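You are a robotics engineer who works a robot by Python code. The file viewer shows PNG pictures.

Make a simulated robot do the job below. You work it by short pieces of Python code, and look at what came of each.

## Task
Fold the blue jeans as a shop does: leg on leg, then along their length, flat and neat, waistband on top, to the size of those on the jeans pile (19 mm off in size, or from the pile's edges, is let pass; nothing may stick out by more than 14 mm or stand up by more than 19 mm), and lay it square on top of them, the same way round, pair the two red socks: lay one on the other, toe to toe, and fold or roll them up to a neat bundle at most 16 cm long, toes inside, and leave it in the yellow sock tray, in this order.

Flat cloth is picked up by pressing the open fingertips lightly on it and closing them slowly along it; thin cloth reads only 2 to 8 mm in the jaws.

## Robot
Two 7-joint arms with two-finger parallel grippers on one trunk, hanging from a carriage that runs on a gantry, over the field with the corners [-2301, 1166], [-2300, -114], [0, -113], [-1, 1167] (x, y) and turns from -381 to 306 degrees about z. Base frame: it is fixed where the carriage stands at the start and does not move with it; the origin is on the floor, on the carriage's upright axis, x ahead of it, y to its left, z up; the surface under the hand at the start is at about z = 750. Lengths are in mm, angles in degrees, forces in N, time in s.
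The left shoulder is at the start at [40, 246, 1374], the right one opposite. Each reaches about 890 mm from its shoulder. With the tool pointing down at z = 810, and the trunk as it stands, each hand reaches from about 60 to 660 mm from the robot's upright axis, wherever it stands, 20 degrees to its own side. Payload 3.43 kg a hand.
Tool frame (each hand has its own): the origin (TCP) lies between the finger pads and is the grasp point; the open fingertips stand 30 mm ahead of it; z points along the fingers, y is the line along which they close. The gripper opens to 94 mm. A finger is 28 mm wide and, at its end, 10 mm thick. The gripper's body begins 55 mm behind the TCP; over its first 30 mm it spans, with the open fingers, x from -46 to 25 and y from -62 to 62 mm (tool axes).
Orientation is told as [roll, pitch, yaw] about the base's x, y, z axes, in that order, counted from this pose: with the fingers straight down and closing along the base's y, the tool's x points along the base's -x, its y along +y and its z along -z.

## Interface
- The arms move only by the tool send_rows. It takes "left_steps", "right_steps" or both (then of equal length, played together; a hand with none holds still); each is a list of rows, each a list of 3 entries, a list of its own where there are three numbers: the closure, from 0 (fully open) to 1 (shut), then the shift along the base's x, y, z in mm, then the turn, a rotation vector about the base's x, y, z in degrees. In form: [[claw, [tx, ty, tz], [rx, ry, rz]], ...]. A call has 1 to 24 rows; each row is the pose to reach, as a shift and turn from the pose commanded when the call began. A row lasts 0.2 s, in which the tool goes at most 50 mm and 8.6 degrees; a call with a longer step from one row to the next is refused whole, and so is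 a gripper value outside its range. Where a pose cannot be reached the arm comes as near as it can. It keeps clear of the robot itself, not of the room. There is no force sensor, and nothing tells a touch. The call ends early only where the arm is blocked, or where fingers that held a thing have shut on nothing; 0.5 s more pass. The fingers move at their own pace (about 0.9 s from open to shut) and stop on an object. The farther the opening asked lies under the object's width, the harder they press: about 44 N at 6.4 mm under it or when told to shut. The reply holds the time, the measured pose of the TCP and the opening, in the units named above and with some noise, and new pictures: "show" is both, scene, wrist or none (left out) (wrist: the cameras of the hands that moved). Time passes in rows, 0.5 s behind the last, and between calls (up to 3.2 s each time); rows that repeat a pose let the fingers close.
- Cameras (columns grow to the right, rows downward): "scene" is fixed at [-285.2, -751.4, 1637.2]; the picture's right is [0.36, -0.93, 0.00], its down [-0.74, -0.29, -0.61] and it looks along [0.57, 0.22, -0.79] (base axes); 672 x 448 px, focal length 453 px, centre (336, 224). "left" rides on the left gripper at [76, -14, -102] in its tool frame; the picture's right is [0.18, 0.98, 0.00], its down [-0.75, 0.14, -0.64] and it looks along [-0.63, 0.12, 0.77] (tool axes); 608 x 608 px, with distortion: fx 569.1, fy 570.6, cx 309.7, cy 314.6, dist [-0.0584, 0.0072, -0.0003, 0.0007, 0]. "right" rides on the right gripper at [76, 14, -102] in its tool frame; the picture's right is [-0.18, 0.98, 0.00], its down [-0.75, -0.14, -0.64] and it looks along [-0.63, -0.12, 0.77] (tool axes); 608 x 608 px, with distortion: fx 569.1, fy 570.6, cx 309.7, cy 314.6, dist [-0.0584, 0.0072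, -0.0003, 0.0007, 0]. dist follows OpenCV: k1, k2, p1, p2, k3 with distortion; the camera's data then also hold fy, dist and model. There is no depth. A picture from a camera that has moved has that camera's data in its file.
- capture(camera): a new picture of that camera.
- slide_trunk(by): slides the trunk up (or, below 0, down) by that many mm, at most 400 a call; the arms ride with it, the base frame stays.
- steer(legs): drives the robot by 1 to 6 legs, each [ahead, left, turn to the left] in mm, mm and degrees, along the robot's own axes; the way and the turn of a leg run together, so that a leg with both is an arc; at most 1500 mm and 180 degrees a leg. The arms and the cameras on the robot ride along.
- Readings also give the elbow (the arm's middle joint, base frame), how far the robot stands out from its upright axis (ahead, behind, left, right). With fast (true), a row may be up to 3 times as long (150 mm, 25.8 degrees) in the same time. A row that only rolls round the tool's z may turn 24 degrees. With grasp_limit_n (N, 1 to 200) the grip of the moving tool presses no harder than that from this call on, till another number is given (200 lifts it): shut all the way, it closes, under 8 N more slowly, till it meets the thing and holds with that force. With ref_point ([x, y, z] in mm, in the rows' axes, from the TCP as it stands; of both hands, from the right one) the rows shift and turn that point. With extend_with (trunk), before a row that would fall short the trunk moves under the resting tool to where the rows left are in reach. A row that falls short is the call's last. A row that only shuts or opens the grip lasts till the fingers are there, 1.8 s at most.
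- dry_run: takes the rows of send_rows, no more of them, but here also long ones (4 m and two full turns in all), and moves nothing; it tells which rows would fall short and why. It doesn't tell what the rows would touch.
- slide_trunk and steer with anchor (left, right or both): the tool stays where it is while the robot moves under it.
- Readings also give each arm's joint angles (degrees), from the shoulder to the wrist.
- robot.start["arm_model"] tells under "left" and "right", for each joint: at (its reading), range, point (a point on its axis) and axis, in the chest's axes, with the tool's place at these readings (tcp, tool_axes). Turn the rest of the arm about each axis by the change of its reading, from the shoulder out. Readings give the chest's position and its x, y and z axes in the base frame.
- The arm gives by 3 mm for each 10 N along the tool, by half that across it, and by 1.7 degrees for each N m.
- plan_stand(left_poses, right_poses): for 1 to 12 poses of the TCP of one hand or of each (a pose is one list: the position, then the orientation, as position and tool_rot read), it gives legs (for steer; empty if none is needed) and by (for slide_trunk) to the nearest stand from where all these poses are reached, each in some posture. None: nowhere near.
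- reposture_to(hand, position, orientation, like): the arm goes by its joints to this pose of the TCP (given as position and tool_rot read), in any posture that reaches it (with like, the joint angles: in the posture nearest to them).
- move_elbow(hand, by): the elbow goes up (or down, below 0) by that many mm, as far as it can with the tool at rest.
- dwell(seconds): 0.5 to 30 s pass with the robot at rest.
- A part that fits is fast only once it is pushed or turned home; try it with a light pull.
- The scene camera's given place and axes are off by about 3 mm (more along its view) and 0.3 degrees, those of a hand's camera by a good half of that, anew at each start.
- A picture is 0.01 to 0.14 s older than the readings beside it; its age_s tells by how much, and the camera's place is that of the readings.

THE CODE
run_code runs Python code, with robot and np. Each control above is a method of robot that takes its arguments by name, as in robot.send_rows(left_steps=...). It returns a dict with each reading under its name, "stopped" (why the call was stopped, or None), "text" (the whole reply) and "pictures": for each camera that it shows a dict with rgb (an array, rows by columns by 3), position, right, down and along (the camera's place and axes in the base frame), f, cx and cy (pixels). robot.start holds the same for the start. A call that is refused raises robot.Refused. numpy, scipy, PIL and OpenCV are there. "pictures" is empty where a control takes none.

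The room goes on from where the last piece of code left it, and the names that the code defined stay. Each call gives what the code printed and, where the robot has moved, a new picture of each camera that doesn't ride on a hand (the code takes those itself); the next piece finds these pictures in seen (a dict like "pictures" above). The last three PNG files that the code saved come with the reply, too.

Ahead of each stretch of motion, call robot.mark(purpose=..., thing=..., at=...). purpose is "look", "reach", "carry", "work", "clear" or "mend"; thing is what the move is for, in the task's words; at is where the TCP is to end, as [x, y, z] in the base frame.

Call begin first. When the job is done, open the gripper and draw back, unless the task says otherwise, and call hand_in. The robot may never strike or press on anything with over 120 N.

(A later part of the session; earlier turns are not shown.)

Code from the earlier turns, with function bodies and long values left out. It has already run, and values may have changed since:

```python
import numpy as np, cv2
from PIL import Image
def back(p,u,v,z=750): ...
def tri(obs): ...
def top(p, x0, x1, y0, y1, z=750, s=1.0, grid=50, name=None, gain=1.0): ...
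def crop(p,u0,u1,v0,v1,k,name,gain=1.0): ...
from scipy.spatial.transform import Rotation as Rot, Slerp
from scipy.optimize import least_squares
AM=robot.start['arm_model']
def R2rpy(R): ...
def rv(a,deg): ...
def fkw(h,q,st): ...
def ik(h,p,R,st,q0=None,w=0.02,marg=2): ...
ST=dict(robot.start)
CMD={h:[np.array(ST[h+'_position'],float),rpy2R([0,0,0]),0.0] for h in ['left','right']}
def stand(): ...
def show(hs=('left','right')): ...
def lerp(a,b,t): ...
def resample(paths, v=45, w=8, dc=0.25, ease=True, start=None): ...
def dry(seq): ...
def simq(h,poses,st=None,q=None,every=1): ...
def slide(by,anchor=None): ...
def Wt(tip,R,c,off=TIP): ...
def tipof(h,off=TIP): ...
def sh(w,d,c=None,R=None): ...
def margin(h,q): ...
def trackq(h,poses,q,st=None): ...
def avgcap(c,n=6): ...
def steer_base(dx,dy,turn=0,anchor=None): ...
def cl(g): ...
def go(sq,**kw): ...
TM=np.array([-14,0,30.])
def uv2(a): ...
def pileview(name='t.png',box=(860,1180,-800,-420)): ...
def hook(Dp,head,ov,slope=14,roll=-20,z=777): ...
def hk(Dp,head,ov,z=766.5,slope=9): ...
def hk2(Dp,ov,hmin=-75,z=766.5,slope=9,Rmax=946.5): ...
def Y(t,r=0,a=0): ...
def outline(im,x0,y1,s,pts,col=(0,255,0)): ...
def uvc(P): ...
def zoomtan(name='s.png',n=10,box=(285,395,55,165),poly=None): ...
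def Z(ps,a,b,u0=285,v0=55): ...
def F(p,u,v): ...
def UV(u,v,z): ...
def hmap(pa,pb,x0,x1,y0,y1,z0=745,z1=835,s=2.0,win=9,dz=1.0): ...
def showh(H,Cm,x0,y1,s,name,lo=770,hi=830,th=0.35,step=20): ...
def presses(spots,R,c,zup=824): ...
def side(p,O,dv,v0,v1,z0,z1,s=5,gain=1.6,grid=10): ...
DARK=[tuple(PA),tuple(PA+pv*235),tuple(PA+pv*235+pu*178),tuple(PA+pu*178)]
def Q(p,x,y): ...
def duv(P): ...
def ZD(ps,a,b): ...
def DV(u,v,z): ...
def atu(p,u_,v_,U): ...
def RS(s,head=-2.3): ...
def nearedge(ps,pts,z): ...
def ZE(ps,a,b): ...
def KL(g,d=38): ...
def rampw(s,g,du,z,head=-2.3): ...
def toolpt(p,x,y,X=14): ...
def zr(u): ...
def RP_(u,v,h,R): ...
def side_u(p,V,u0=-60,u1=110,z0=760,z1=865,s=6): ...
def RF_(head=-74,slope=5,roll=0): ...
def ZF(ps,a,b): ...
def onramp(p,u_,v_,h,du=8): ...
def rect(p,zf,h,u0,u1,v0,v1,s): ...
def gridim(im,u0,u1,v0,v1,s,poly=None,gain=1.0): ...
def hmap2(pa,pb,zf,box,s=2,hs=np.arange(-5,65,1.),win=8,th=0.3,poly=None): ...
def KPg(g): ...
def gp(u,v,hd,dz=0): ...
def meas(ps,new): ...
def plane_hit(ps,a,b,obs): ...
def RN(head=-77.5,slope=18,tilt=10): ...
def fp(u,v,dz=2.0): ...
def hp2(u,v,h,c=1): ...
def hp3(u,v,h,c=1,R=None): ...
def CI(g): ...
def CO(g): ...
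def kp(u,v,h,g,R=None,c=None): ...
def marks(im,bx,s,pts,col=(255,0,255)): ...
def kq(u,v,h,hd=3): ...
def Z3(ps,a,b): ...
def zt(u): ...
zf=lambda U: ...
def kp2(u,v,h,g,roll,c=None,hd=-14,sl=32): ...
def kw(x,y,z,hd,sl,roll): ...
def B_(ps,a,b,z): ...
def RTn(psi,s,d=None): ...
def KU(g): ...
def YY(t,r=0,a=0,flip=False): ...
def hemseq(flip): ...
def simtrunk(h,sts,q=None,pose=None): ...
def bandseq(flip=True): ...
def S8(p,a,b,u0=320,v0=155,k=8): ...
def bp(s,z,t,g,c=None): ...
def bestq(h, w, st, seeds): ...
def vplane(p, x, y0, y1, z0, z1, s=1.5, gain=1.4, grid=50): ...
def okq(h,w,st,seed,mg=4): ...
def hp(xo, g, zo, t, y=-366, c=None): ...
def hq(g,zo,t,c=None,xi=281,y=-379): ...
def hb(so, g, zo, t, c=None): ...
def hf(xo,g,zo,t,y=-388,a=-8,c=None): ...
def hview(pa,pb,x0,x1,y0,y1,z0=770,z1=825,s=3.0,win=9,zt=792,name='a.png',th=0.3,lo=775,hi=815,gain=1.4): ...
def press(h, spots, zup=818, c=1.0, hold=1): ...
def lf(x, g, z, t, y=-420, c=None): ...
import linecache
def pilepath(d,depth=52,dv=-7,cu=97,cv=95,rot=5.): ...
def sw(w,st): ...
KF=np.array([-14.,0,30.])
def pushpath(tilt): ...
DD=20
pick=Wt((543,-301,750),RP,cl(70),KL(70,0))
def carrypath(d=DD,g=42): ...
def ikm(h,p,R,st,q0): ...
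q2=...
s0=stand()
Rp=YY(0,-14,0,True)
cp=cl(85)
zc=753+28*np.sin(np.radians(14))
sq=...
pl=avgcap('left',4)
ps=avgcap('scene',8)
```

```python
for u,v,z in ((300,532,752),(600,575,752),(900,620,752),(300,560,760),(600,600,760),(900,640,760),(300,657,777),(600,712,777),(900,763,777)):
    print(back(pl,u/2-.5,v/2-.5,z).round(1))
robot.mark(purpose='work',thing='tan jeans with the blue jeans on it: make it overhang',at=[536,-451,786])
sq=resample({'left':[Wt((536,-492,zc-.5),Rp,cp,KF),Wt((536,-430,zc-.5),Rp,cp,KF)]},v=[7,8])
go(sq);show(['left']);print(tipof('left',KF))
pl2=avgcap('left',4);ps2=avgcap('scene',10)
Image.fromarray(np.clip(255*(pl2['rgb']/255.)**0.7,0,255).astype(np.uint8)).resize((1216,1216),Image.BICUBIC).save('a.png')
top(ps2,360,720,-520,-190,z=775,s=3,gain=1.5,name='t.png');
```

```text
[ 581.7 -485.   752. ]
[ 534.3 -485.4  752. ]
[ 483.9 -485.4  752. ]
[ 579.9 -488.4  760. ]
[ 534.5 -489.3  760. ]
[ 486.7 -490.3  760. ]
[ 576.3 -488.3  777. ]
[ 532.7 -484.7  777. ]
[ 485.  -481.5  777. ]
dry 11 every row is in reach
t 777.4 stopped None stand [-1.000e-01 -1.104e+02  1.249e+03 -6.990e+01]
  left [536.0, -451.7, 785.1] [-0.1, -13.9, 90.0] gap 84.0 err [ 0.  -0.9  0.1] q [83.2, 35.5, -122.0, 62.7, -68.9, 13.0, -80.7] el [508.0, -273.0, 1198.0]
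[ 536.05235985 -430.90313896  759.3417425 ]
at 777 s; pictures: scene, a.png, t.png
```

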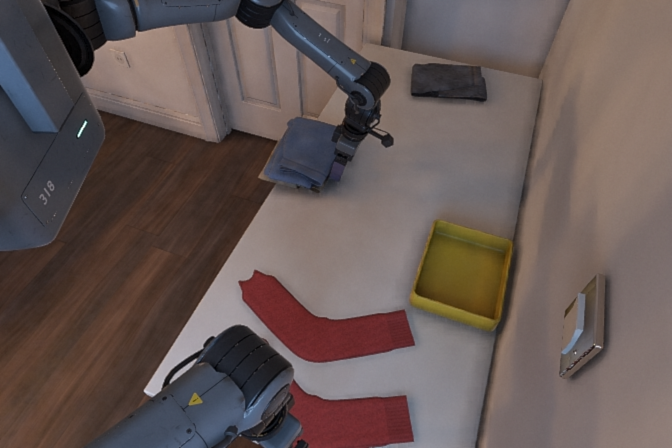

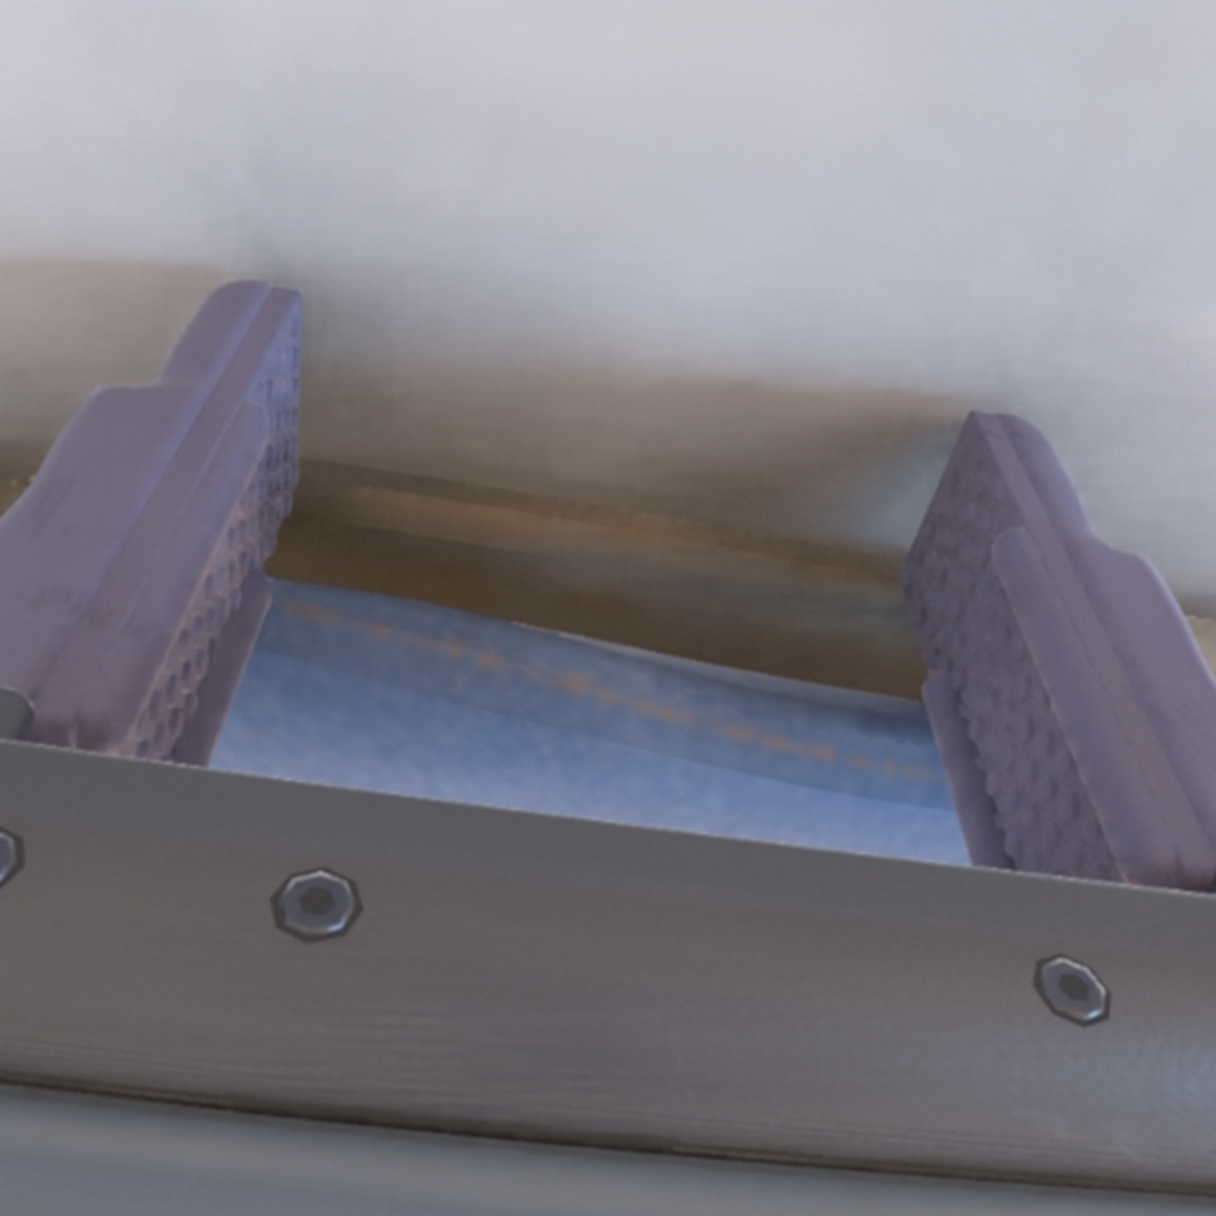

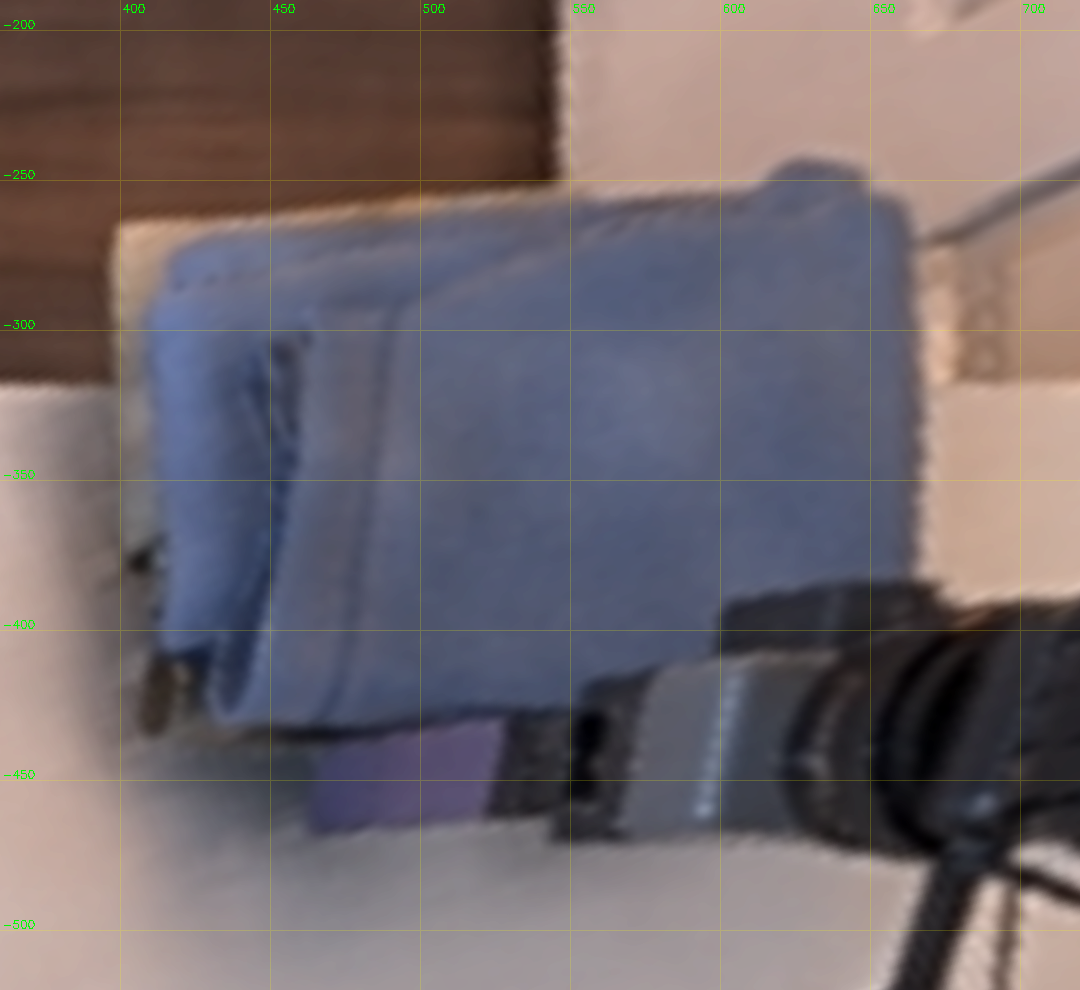

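```python
def unturn(w,ang_,dz):
    Rz=rv([0,0,1],ang_);c=np.array([0,-110.,0]);return [Rz@(w[0]-c)+c+[0,0,dz],Rz@w[1],w[2]]
cg=cl(80)
pre=Wt((556,-220,760),RTn(-90,4,10),cg,KL(80,0))
HT,ZT=-86,935
preU=unturn(pre,stand()[3]-HT,stand()[2]-ZT);print(preU[0].round(),R2rpy(preU[1]))
w0=Wt((536,-446,775),Rp,cp,KF);w1=Wt((536,-440,860),YY(0,-8,0,True),cp,KF)
mid=lerp(w1,preU,0.5);mid[0]=mid[0]+[15,-20,-10]
sq=resample({'left':[w0,w1,mid,preU]},v=[16,35,42,42],w=7.5)
simq('left',sq['left'],every=2);dry(sq)
```

```text
[ 562.  -35. 1116.] [  86.06057618   -0.69404559 -173.89756693]
left 0 [ 536. -456.  791.] 0.0 0.0 [  84.   35. -122.   62.  -70.   14.  -81.] [ 505. -277. 1200.]
left 2 [ 536. -463.  838.] 0.0 0.0 [  89.   39. -120.   70.  -72.   12.  -79.] [ 522. -260. 1230.]
left 4 [ 538. -446.  895.] 0.0 0.0 [  96.   51. -117.   84.  -73.   10.  -75.] [ 555. -202. 1261.]
left 6 [ 544. -401.  919.] 0.0 0.0 [  98.   68. -113.   97.  -69.   10.  -69.] [ 583. -103. 1259.]
left 8 [ 551. -356.  943.] 0.0 0.0 [ 100.   85. -111.  107.  -64.   12.  -66.] [ 580.   -6. 1249.]
left 10 [ 558. -311.  968.] 0.0 0.0 [ 102.  101. -109.  113.  -59.   16.  -65.] [ 551.   83. 1231.]
left 12 [ 564. -266.  992.] 0.0 0.0 [ 104.  116. -108.  117.  -56.   22.  -63.] [ 503.  155. 1209.]
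left 14 [ 564. -211. 1021.] 0.0 0.0 [ 106.  132. -105.  121.  -54.   30.  -61.] [ 433.  213. 1185.]
left 16 [ 563. -157. 1050.] 0.0 0.0 [  97.  145. -103.  123.  -41.   40.  -54.] [ 363.  253. 1210.]
left 18 [ 563. -103. 1080.] 0.0 0.0 [  57.  145. -115.  124.   29.   50.  -26.] [ 371.  224. 1380.]
left 20 [ 562.  -48. 1109.] 0.0 0.0 [  52.  145. -128.  121.   60.   51.   -5.] [ 371.  216. 1396.]
left 21 [ 562.  -35. 1116.] 0.0 0.0 [  52.  145. -131.  120.   66.   50.   -0.] [ 370.  217. 1396.]
dry 22 every row is in reach
at 777 s; pictures: scene
```

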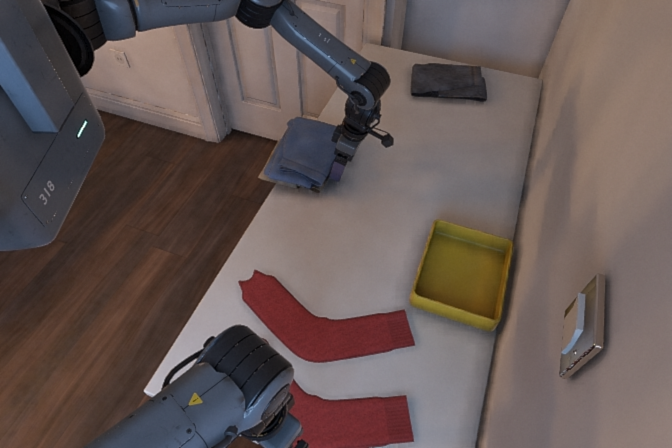

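```python
pre=Wt((560,-218,765),RTn(-90,5,16),cg,KL(80,0))
preU=unturn(pre,0,stand()[2]-ZT);print(preU[0].round(),R2rpy(preU[1]))
mid=lerp(w1,preU,0.6);mid[0]=lerp(w1,preU,0.45)[0]+[10,0,10]
sq=resample({'left':[w0,w1,mid,preU]},v=[16,35,42,42],w=7.5)
q=simq('left',sq['left'],every=2);dry(sq)
s1=(0,-110,ZT,-69.9);s2=(0,-110,ZT,-106)
cp_=carrypath()
seq=resample({'left':[pick]+cp_[:3]},start={'left':pre})
q=simq('left',seq['left'],st=s1,q=q,every=3)
r=simtrunk('left',[s1,s2],q,cp_[2]);print(r)
seq2=resample({'left':cp_[3:]+pilepath(DD)},start={'left':cp_[2]})
simq('left',seq2['left'],st=s2,q=r[2],every=3)
print(simtrunk('right',[stand(),s1]),simtrunk('right',[stand(),s1,s2]))
```

```text
[ 568. -193. 1121.] [ 85.19276565  -1.37657063 164.05778524]
left 0 [ 536. -457.  791.] 0.0 0.0 [  84.   35. -122.   62.  -70.   14.  -81.] [ 505. -277. 1200.]
left 2 [ 536. -463.  839.] 0.0 0.0 [  89.   39. -120.   70.  -72.   12.  -79.] [ 522. -259. 1231.]
left 4 [ 538. -450.  895.] 0.0 0.0 [  96.   50. -117.   82.  -73.   11.  -76.] [ 553. -207. 1260.]
left 6 [ 543. -424.  921.] 0.0 0.0 [  97.   63. -112.   91.  -69.   15.  -72.] [ 578. -131. 1260.]
left 8 [ 548. -398.  946.] 0.0 0.0 [  98.   76. -109.   97.  -63.   20.  -68.] [ 585.  -56. 1253.]
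left 10 [ 554. -371.  972.] 0.0 0.0 [  98.   88. -108.  102.  -56.   27.  -63.] [ 576.   13. 1245.]
left 12 [ 559. -345.  997.] 0.0 0.0 [  99.   99. -109.  107.  -47.   33.  -57.] [ 555.   75. 1235.]
left 14 [ 562. -302. 1033.] 0.0 0.0 [ 102.  113. -110.  112.  -43.   39.  -51.] [ 513.  143. 1216.]
left 16 [ 565. -253. 1072.] 0.0 0.0 [ 107.  128. -108.  116.  -40.   45.  -44.] [ 455.  197. 1187.]
left 18 [ 568. -205. 1112.] 0.0 0.0 [ 111.  141. -106.  120.  -39.   50.  -35.] [ 388.  229. 1151.]
left 19 [ 568. -193. 1121.] 0.0 0.0 [ 113.  145. -105.  121.  -38.   51.  -32.] [ 371.  233. 1141.]
dry 20 every row is in reach
left 0 [ 564. -214.  802.] 0.0 0.0 [ 115.  143. -108.  121.  -37.   49.  -32.] [383. 225. 819.]
left 3 [ 554. -274.  798.] 0.0 0.0 [ 123.  137. -118.  120.  -32.   44.  -32.] [419. 195. 799.]
left 6 [ 613. -304.  829.] 0.0 0.0 [ 129.  132. -118.  116.  -30.   36.  -26.] [448. 172. 796.]
left 9 [ 716. -366.  844.] 0.0 0.0 [ 139.  123. -128.  108.  -18.   11.  -22.] [493. 125. 798.]
left 10 [ 732. -376.  846.] 0.0 0.0 [ 142.  121. -131.  107.  -16.    7.  -21.] [502. 116. 801.]
(np.float64(0.0), 2, array([  55.,  145., -129.,  102.,   67.,   12.,   18.]), array([ 494.,  -58., 1071.]))
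left 0 [ 744. -388.  846.] 0.0 0.0 [  54.  144. -127.  102.   64.    7.   18.] [ 497.  -64. 1073.]
left 3 [ 812. -460.  849.] 0.0 0.0 [  52.  137. -112.  102.   45.  -24.   19.] [ 520. -106. 1064.]
left 6 [ 875. -538.  847.] 0.0 0.0 [ 61. 122. -96.  89.  13. -48.  25.] [ 554. -168. 1008.]
left 9 [ 947. -614.  829.] 0.0 0.0 [ 75.  94. -91.  48. -15. -53.  30.] [ 550. -318.  932.]
left 12 [ 964. -617.  833.] 0.0 0.0 [ 82.  88. -84.  34. -26. -44.  27.] [ 539. -350.  933.]
left 15 [ 913. -633.  834.] 0.0 0.0 [ 87.  91. -79.  45. -41. -51.  36.] [ 545. -334.  939.]
(np.float64(0.0), 2, array([ 162.,   45., -141.,  113.,  -82.,   43.,   84.]), array([-394., -406., 1168.])) (np.float64(0.0), 2, array([ 141.,   -0., -128.,   78.,  -65.,   57.,   72.]), array([-285., -309., 1185.]))
at 777 s; pictures: scene
```

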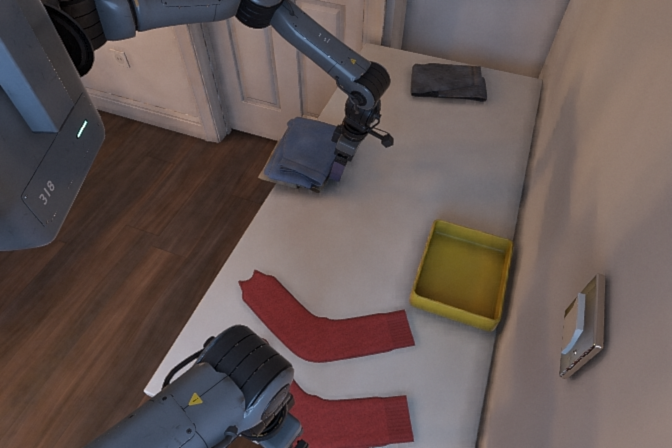

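```python
for tl in (15,25):
  for z in (915,890):
    RR=rv([1,0,0],-tl)@CMD['right'][1];wr_=[np.array([-165,-600.,z]),RR,0.]
    q,e,a,el=ik('right',wr_[0],wr_[1],stand(),np.array(ST['right_joint angles']))
    print(tl,z,q.round(),simtrunk('right',[stand(),s1],q,wr_),simtrunk('right',[stand(),s1,s2],q,wr_))
q=trackq('left',sq['left'],np.array(ST['left_joint angles']))[3][-1]
seq=resample({'left':[pick]+cp_[:4]},start={'left':pre})
q=simq('left',seq['left'],st=s1,q=q,every=4)
print(simtrunk('left',[s1,s2],q,cp_[3]))
```

```text
15 915 [  94.   65. -110.  126.  -73.  -23.   94.] (np.float64(0.0), 2, array([ 164.,   52., -134.,  124.,  -82.,   29.,   94.]), array([-425., -397., 1148.])) (np.float64(0.0), 2, array([ 142.,   10., -120.,   93.,  -61.,   36.,   83.]), array([-339., -286., 1191.]))
15 890 [  91.   64. -112.  124.  -69.  -26.   92.] (np.float64(0.0), 2, array([ 160.,   54., -133.,  127.,  -82.,   25.,   96.]), array([-430., -410., 1132.])) (np.float64(0.0), 2, array([ 138.,   11., -119.,   95.,  -61.,   32.,   84.]), array([-348., -297., 1178.]))
25 915 [  93.   66. -112.  131.  -71.  -37.   97.] (np.float64(0.0), 2, array([ 165.,   55., -132.,  131.,  -82.,   19.,  100.]), array([-438., -392., 1138.])) (np.float64(0.0), 2, array([ 142.,   14., -117.,  102.,  -58.,   23.,   89.]), array([-363., -273., 1191.]))
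25 890 [  89.   65. -114.  129.  -66.  -40.   94.] (np.float64(0.0), 2, array([ 161.,   57., -131.,  134.,  -82.,   15.,  101.]), array([-442., -405., 1124.])) (np.float64(0.0), 2, array([ 139.,   15., -117.,  104.,  -58.,   19.,   90.]), array([-370., -285., 1178.]))
left 0 [ 564. -213.  802.] 0.0 0.0 [ 115.  143. -108.  121.  -37.   49.  -32.] [383. 226. 819.]
left 4 [ 555. -274.  806.] 0.0 0.0 [ 123.  137. -117.  121.  -33.   44.  -31.] [420. 195. 799.]
left 8 [ 676. -341.  840.] 0.0 0.0 [ 135.  127. -123.  111.  -23.   22.  -23.] [475. 145. 795.]
left 12 [ 785. -432.  848.] 0.0 0.0 [ 137.  101. -145.  101.   10.  -16.  -10.] [556.  65. 883.]
left 14 [ 819. -468.  849.] 0.0 0.0 [ 126.   84. -145.   93.   18.  -32.    3.] [580.  -3. 945.]
(np.float64(0.0), 2, array([  92.,  145., -106.,  103.,   16.,  -18.,   -5.]), array([508., -27., 918.]))
at 777 s; pictures: none, as the robot has not moved
```

```python
robot.mark(purpose='reach',thing='tan jeans with the blue jeans on it',at=[568,-193,810])
ZT=945
pre=Wt((558,-222,768),RTn(-90,5,16),cg,KL(80,0))
preU=unturn(pre,0,stand()[2]-ZT)
mid=lerp(w1,preU,0.6);mid[0]=lerp(w1,preU,0.45)[0]+[10,0,10]
sq=resample({'left':[w0,w1,mid,preU]},v=[16,35,42,42],w=7.5)
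go(sq);show(['left'])
pTop=avgcap('scene',10)
o=slide(-(stand()[2]-ZT),'right');show()
print(tipof('left',KL(80,0)))
pn=avgcap('left',4)
Image.fromarray(np.clip(255*(np.rot90(pn['rgb'],1)/255.)**0.7,0,255).astype(np.uint8)).resize((1216,1216),Image.BICUBIC).save('a.png')
top(pTop,360,720,-520,-190,z=775,s=3,gain=1.5,name='t.png');
```

```text
dry 20 every row is in reach
t 782.0 stopped None stand [ 1.0000e-01 -1.1010e+02  1.2521e+03 -6.9900e+01]
  left [566.4, -196.8, 1114.4] [85.0, -1.4, 164.0] gap 80.9 err [ 0.1 -0.   0. ] q [107.4, 143.3, -107.2, 121.0, -30.3, 50.9, -30.4] el [375.0, 239.0, 1167.0]
None None
t 787.0 stopped None stand [-1.000e-01 -1.100e+02  9.448e+02 -6.990e+01]
  left [566.4, -196.3, 807.5] [85.3, -1.2, 164.0] gap 80.9 err [0. 0. 0.] q [108.3, 143.6, -107.2, 120.9, -31.2, 50.9, -30.8] el [374.0, 239.0, 856.0]
  right [-167.5, -601.5, 915.7] [0.0, -0.1, -15.0] gap 93.9 err [0. 0. 0.] q [158.4, 47.5, -136.9, 113.8, -84.6, 40.9, 84.8] el [-400.0, -417.0, 1164.0]
[ 558.21007414 -221.64599252  765.18563154]
at 787 s; pictures: scene, a.png, t.png
```

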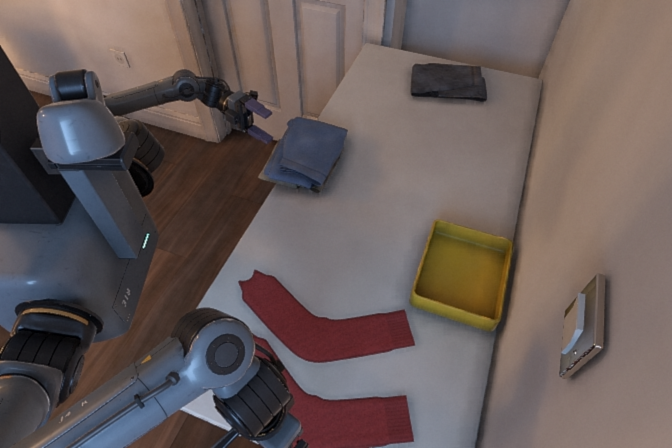

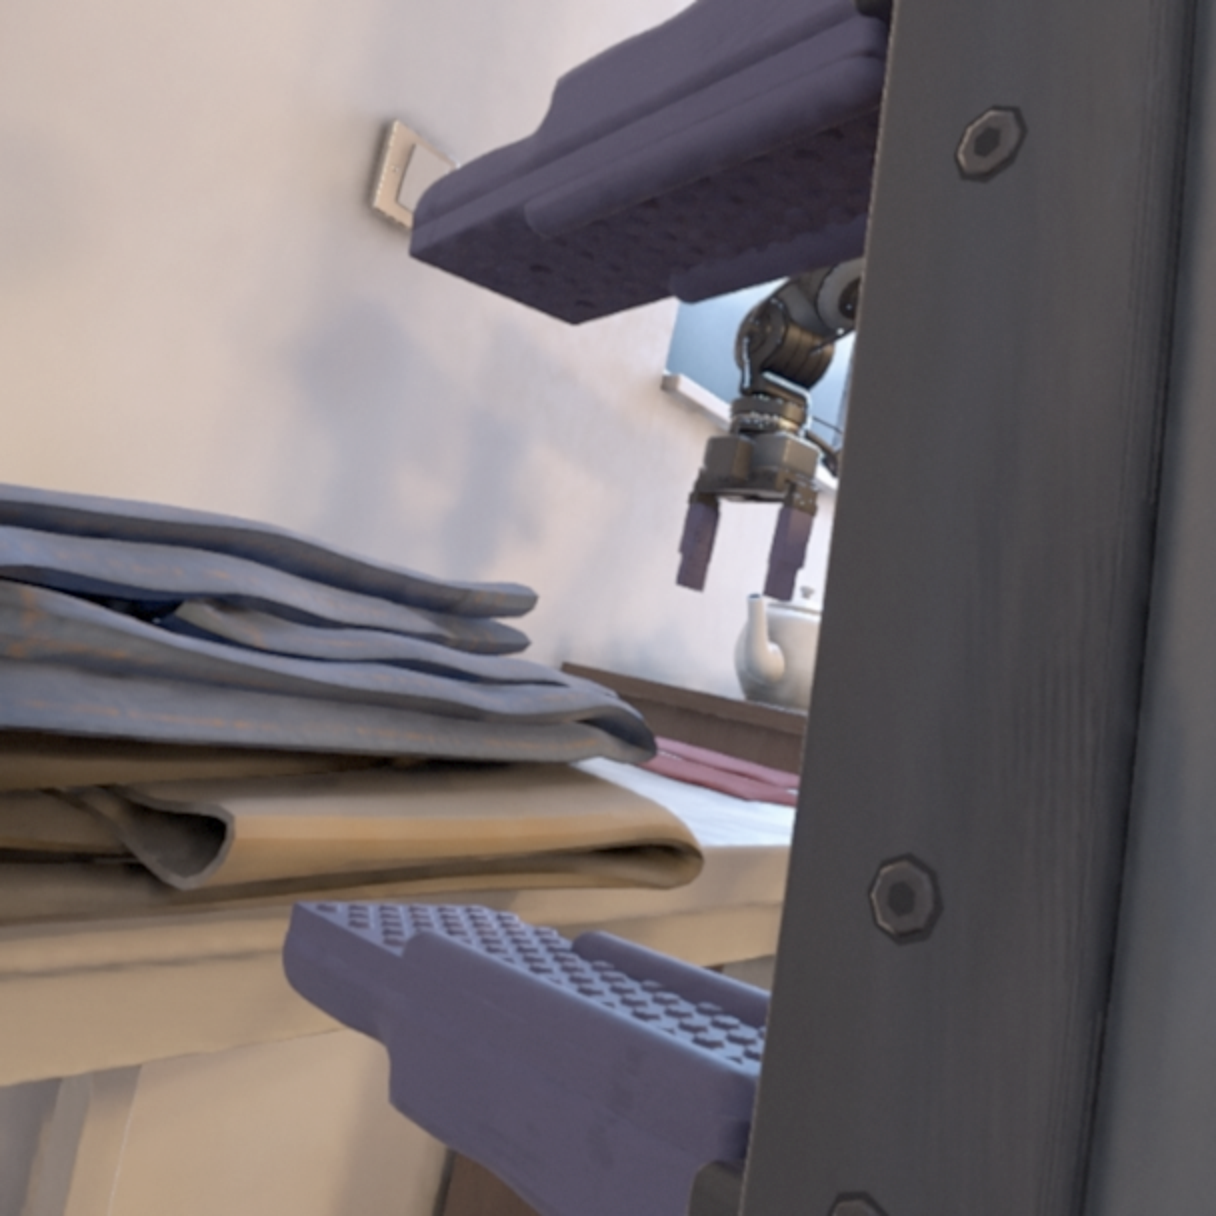

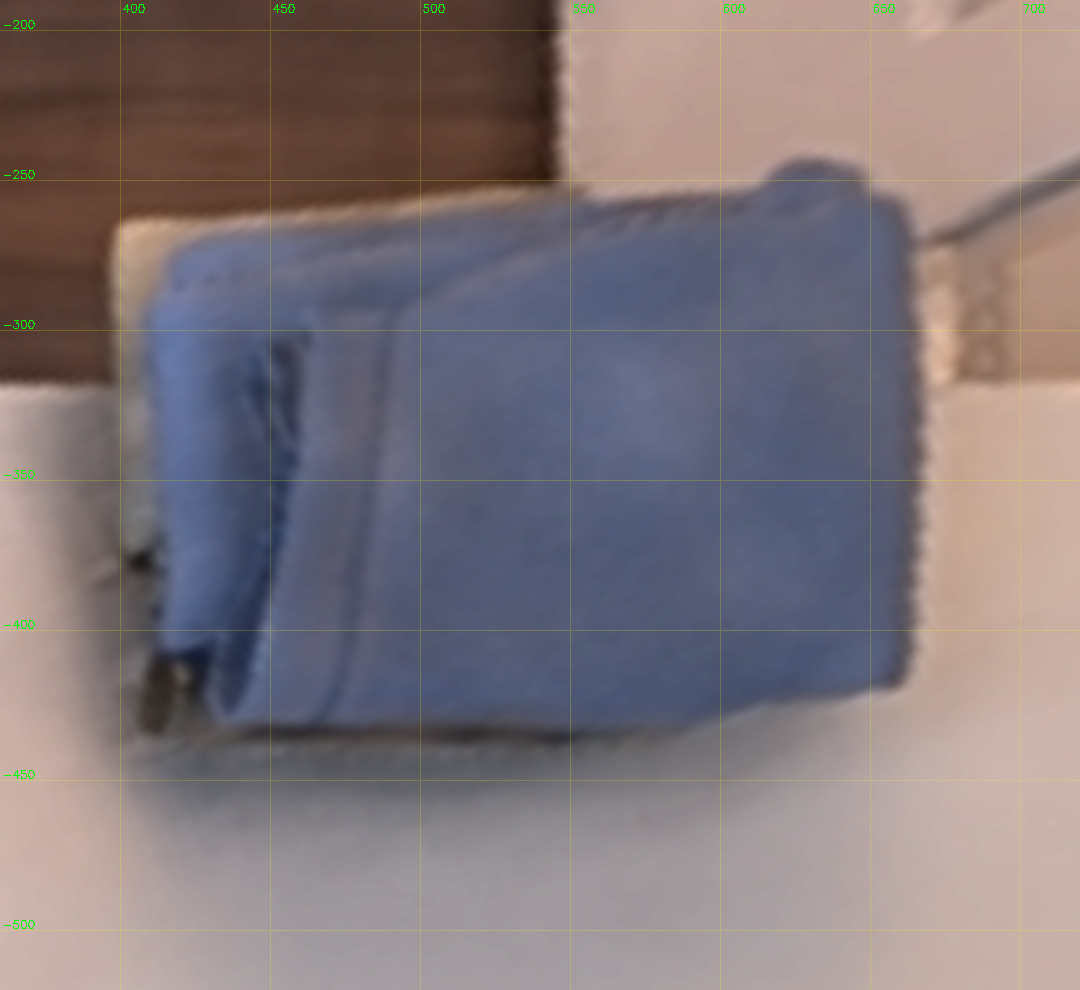

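```python
RP=RTn(-90,0,DD);tp=np.array([550,-299,748.])
robot.mark(purpose='reach',thing='tan jeans with the blue jeans on it',at=[560,-271,772])
sA=resample({'left':[Wt((562,-236,746),RTn(-90,1,19),cg,KL(80,0)),Wt((556,-275,746.5),RP,cg,KL(80,0)),Wt(tp,RP,cg,KL(80,0))]},v=[14,16,9])
go(sA);show(['left']);print(tipof('left',KL(ST['left_finger_gap'],0)))
g0=avgcap('left',3)
Image.fromarray(np.clip(255*(np.rot90(g0['rgb'],1)/255.)**0.7,0,255).astype(np.uint8)).resize((1216,1216),Image.BICUBIC).save('a.png')
print([(x,y,back(*Q(g0,x,y),z).round(1)) for x,y,z in ()])
X,e=tri([Q(pn,115,408),Q(pn,115,408)]) if 0 else (0,0)
ps=avgcap('scene',6);crop(ps,230,380,70,210,7,'s.png',1.4)
```

```text
dry 8 every row is in reach
t 789.0 stopped None stand [   0.  -109.8  943.9  -69.9]
  left [560.5, -270.3, 788.3] [89.6, -0.1, 160.1] gap 81.2 err [0.2 0.5 0.3] q [117.9, 134.6, -120.3, 118.1, -25.8, 46.3, -32.2] el [425.0, 201.0, 828.0]
[ 550.31836802 -298.21719866  747.49161374]
[]
at 789 s; pictures: scene, a.png, s.png
```

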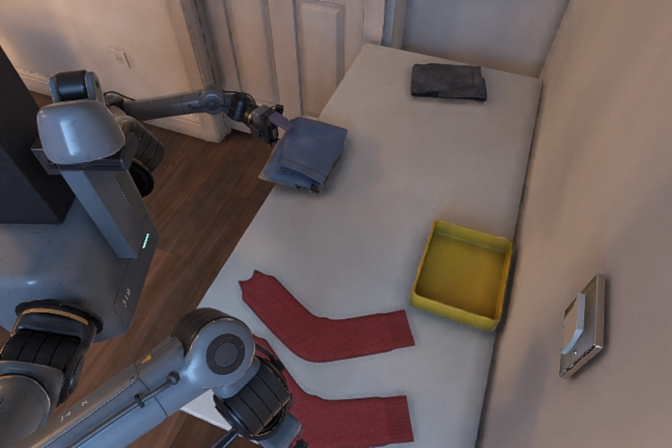

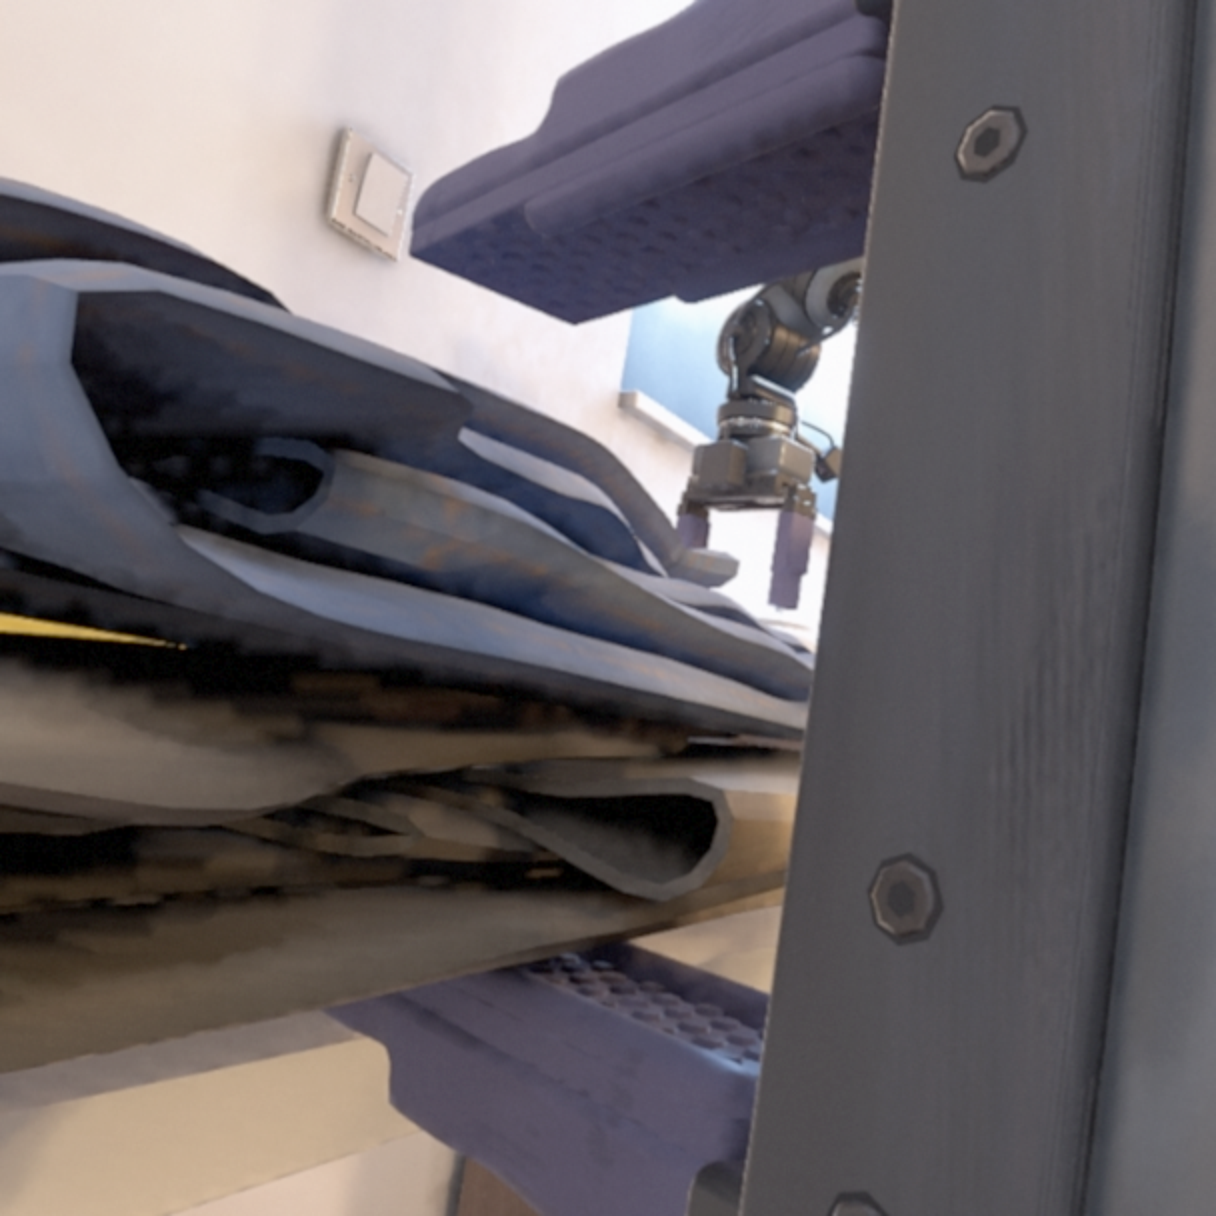

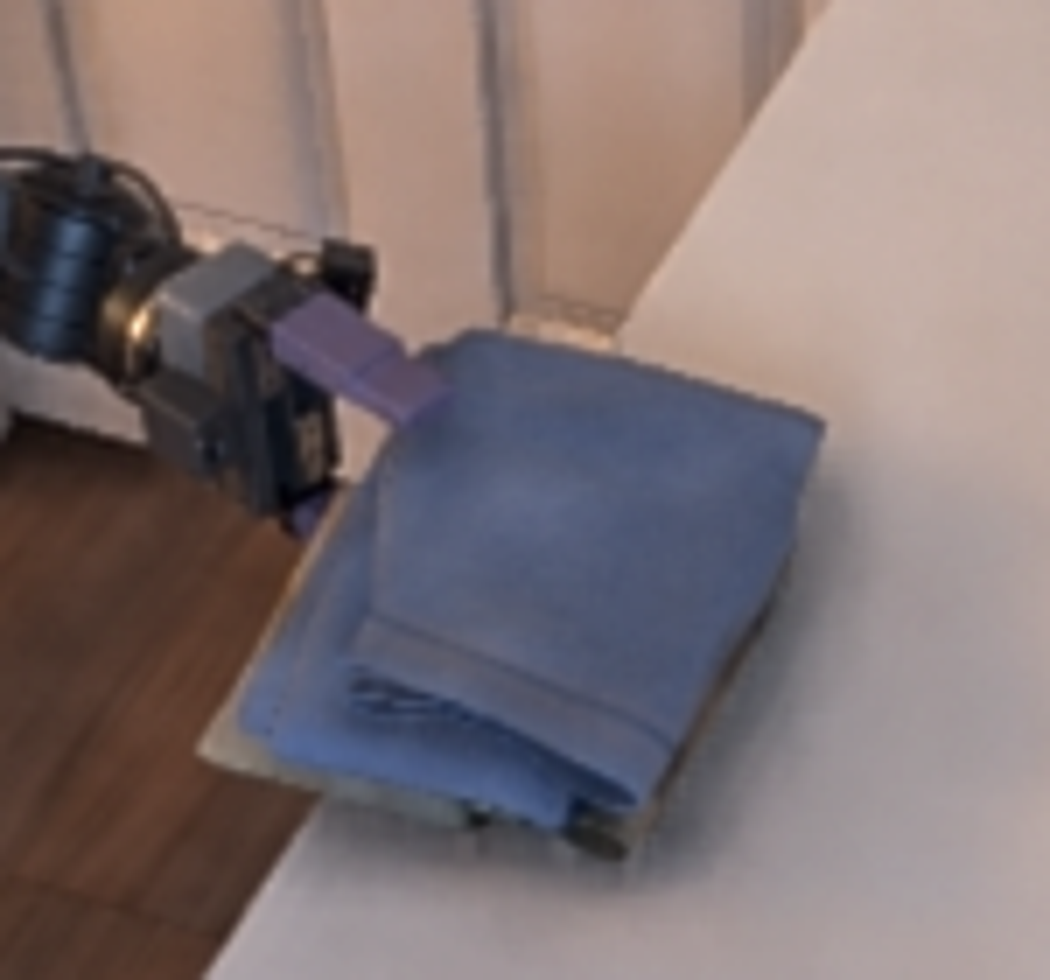

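```python
def Q2(p,x,y): return Q(p,x/2-.25,y/2-.25)
for nm,a,b in (('loop bottom',(183,888),(662,897)),('loop right',(231,812),(722,792)),('blue hem',(186,602),(333,455)),('band tip',(535,597),(738,568))):
    X,e=tri([Q2(pn,*a),Q2(g0,*b)]);print(nm,X.round(1),np.round(e,1))
for x,y in ((0,1072),(330,1008),(520,965),(700,915)): print('tan bottom edge',back(*Q2(g0,x,y),751).round(1))
for x,y in ((0,1110),(330,1035),(775,905)): print('table edge',back(*Q2(g0,x,y),750.5).round(1))
print(g0['position'])
```

```text
loop bottom [ 568.6 -250.1  758.3] [0.2 0.2]
loop right [ 566.1 -246.7  769.3] [0.2 0.2]
blue hem [ 539.  -322.6  801.5] [10.6 10.6]
band tip [ 433.1 -311.7  814.1] [0.5 0.5]
tan bottom edge [ 629.3 -256.5  751. ]
tan bottom edge [ 604.  -257.2  751. ]
tan bottom edge [ 577.8 -258.9  751. ]
tan bottom edge [ 528.2 -264.8  751. ]
table edge [ 631.3 -252.9  750.5]
table edge [ 607.3 -253.7  750.5]
table edge [ 500.7 -265.3  750.5]
[ 667.3 -200.1  773.9]
at 789 s; pictures: none, as the robot has not moved
```

```python
tp=np.array([550,-299.3,750.])
wc=Wt(tp,RP,cl(42),KL(42,0))
sB=resample({'left':[wc]},dc=0.075,ease=False);sB['left']+=[sh(wc,[0,0,0],1.0)]
go(sB,grasp_limit_n=22);show(['left']);G=ST['left_finger_gap']
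g1=avgcap('left',1)
robot.mark(purpose='carry',thing='blue jeans on the tan jeans',at=[560,-271,800])
KG_=KL(G,0)
sC=resample({'left':[Wt((550,-299.3,778),RTn(-90,-3,DD),1,KG_)]},v=7,w=2)
go(sC);show(['left']);print(R2rpy(CMD['left'][1]))
g2=avgcap('left',1);ps=avgcap('scene',3);crop(ps,230,380,70,210,7,'s.png',1.4)
Image.fromarray(np.hstack([np.clip(255*(np.rot90(p['rgb'],1)/255.)**0.7,0,255).astype(np.uint8) for p in (g1,g2)])).resize((1824,912),Image.BICUBIC).save('a.png')
```

```text
dry 7 every row is in reach
t 795.6 stopped None stand [-3.000e-01 -1.097e+02  9.439e+02 -6.990e+01]
  left [560.4, -269.9, 770.7] [90.3, -0.2, 159.9] gap 40.0 err [ 0.1  1.2 -0.3] q [118.2, 134.3, -123.8, 116.4, -24.1, 47.4, -34.3] el [426.0, 199.0, 826.0]
dry 5 every row is in reach
t 798.4 stopped None stand [-3.000e-01 -1.100e+02  9.439e+02 -6.990e+01]
  left [560.1, -270.5, 795.2] [91.9, 0.7, 160.1] gap 38.8 err [-0.2 -0.4 -1.3] q [118.5, 135.1, -121.0, 118.1, -23.7, 47.5, -31.9] el [423.0, 201.0, 824.0]
[ 92.81937912   1.02564644 160.02524049]
at 801 s; pictures: scene, s.png, a.png
```

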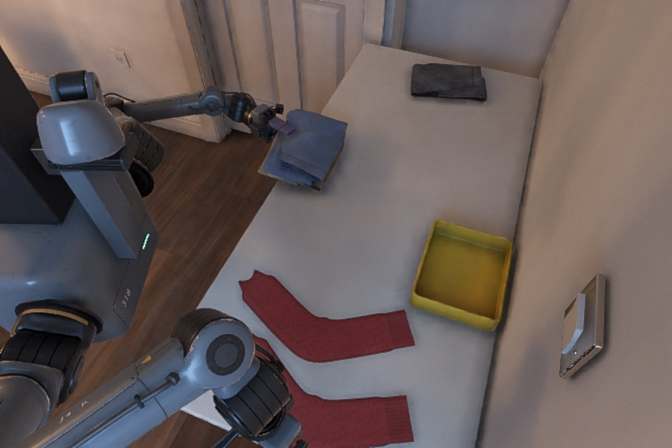

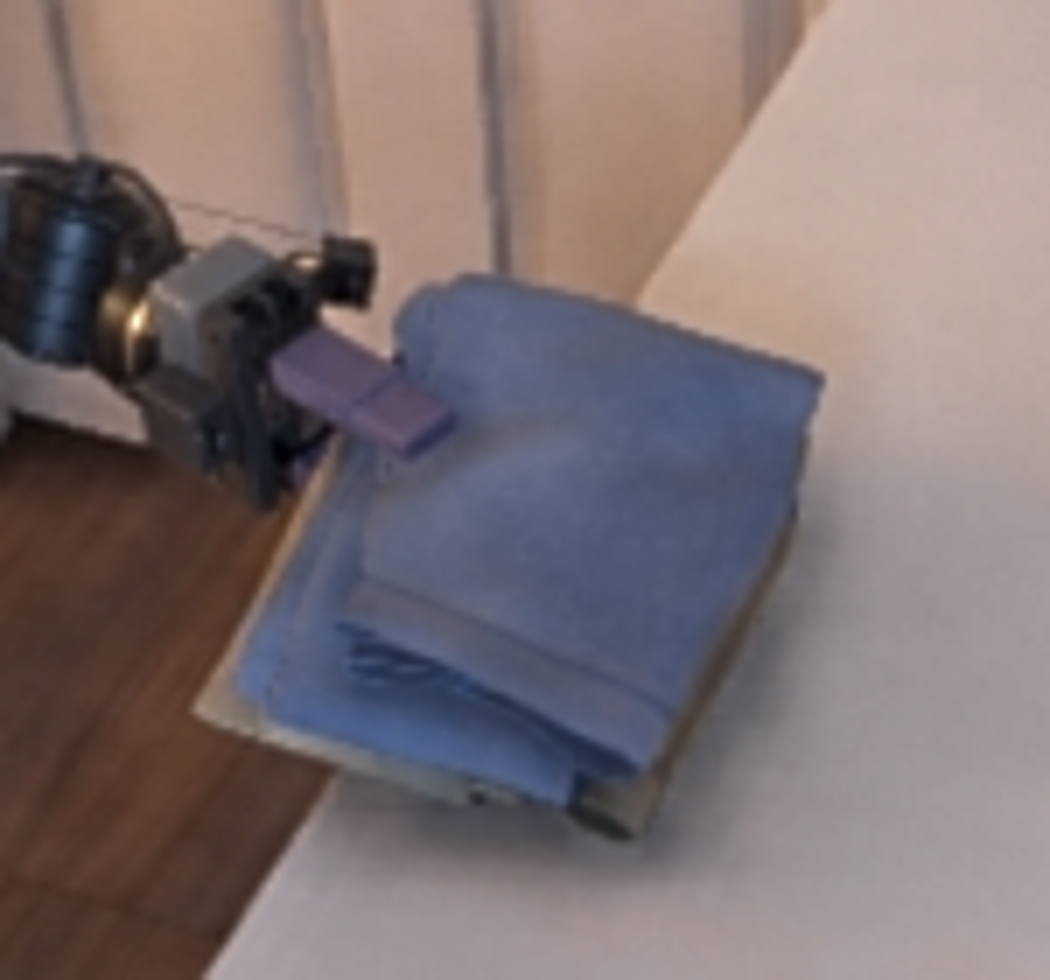

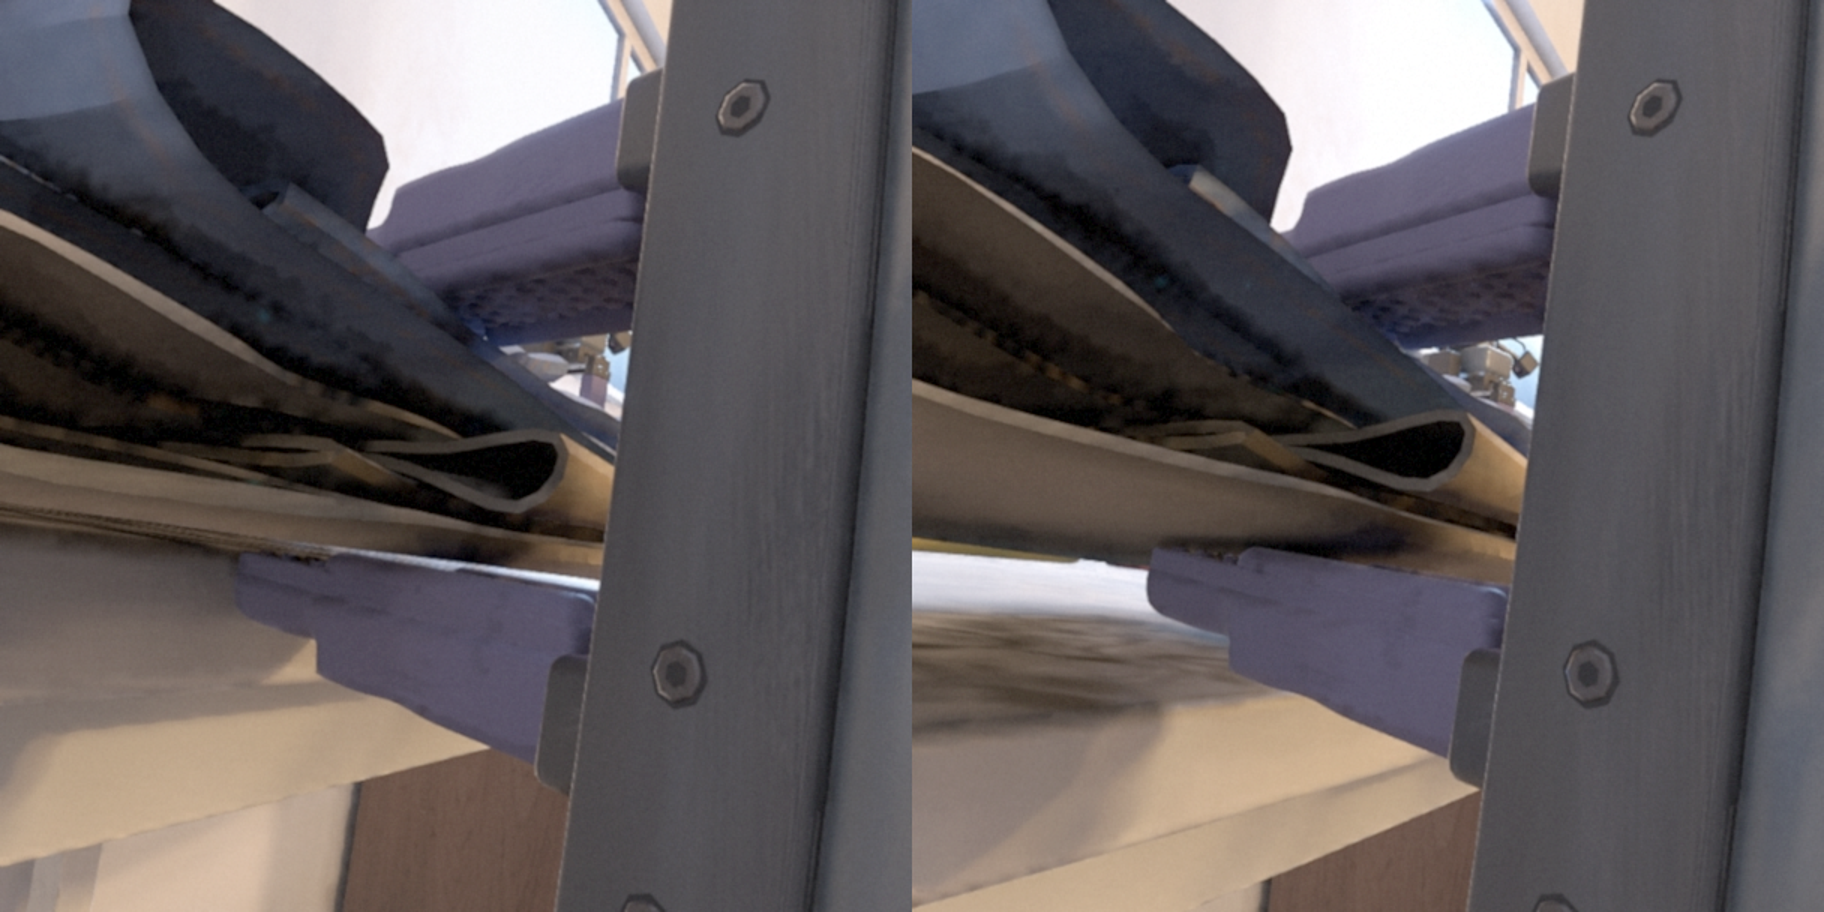

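```python
G=ST['left_finger_gap'];KG_=KL(G,0);SL=-4.5
def PP(cu=97,cv=96,rot=4.):
    psi=12.5+rot;tu=uv2(psi)[:2];tv=uv2(psi-90)[:2];tip=DV(cu,cv,0)[:2]-42.2*tu-15*tv
    return psi,(lambda du,z:np.r_[tip+tu*du,z])
psi,Pp=PP();print(psi,Pp(0,0),duv(Pp(0,0)))
cw=[Wt((562,-303,803),RTn(-89,SL,DD),1,KG_),Wt((640,-342,820),RTn(-77,SL,DD),1,KG_),Wt((740,-402,827),RTn(-56,SL,DD),1,KG_),Wt((830,-475,828),RTn(-30,SL,DD),1,KG_),Wt((885,-535,826),RTn(-11,SL,DD),1,KG_)]
sD=resample({'left':cw},v=[12,22,26,26,22],w=5)
s1=stand();s2=(0,-110,s1[2],-106)
wst,mm,ez,qs=trackq('left',sD['left'],np.array(ST['left_joint angles']));r=simtrunk('left',[s1,s2],qs[-1],cw[-1]);print(wst,mm,ez,r)
hv=[Wt(Pp(-12,815)+[-12,25,0],RTn(8,SL,DD),1,KG_),Wt(Pp(0,806),RTn(psi,-2,DD),1,KG_)]
w2,m2,e2,q2=trackq('left',resample({'left':hv},start={'left':cw[-1]})['left'],r[2],s2);print(w2,m2,e2,q2[-1].round())
assert wst<1 and r[0]<1 and w2<1
robot.mark(purpose='carry',thing='blue jeans on the tan jeans (to the pile)',at=hv[-1][0].round().tolist())
go(sD);show(['left']);g3=avgcap('left',1)
if abs(ST['left_finger_gap']-G)<3:
    steer_base(0,0,-36,anchor='both');CMD['left'][2]=1.0;show()
    go(resample({'left':hv},v=[18,12],w=4));show(['left'])
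g4=avgcap('left',1);pH=zoomtan('s.png',n=6,box=(385,505,25,125),poly=DARK)
Image.fromarray(np.hstack([np.clip(255*(np.rot90(p['rgb'],1)/255.)**0.7,0,255).astype(np.uint8) for p in (g3,g4)])).resize((1824,912),Image.BICUBIC).save('a.png')
```

```text
16.5 [ 972.75649265 -616.33292566    0.        ] [53.9 84.   0. ]
0.021494331885836663 2.0000000000000284 805.5658572337281 (np.float64(0.0), 7, array([ 106.,  132., -114.,   92.,   25.,  -34.,  -19.]), array([ 539., -104.,  873.]))
0.04027385034252342 2.000000000000057 872.2381520712705 [ 122.   93. -145.   48.   -1.  -58.   22.]
dry 21 every row is in reach
t 806.7 stopped None stand [-7.000e-01 -1.096e+02  9.440e+02 -6.990e+01]
  left [857.0, -518.9, 841.1] [93.5, 1.6, -121.1] gap 39.4 err [-0.9  0.4 -2. ] q [99.4, 67.6, -125.5, 76.1, 19.7, -48.1, 9.0] el [583.0, -103.0, 951.0]
steer None None
t 813.2 stopped None stand [-8.000e-01 -1.097e+02  9.447e+02 -1.055e+02]
  left [860.7, -512.8, 841.4] [93.4, 1.5, -120.7] gap 39.4 err [0. 0. 0.] q [100.8, 130.8, -113.6, 92.4, 24.9, -35.7, -13.5] el [543.0, -101.0, 895.0]
  right [-164.9, -602.9, 914.6] [-0.1, -0.1, -14.3] gap 93.9 err [0. 0. 0.] q [138.5, 0.7, -126.0, 78.1, -67.8, 54.2, 71.1] el [-292.0, -318.0, 1187.0]
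dry 10 every row is in reach
t 816.7 stopped None stand [-8.000e-01 -1.096e+02  9.447e+02 -1.055e+02]
  left [942.2, -614.6, 823.7] [91.2, 0.8, -93.4] gap 39.4 err [ 0.   0.1 -0.7] q [123.3, 91.5, -147.1, 46.9, -4.6, -57.6, 26.5] el [548.0, -325.0, 927.0]
at 821 s; pictures: scene, s.png, a.png
```

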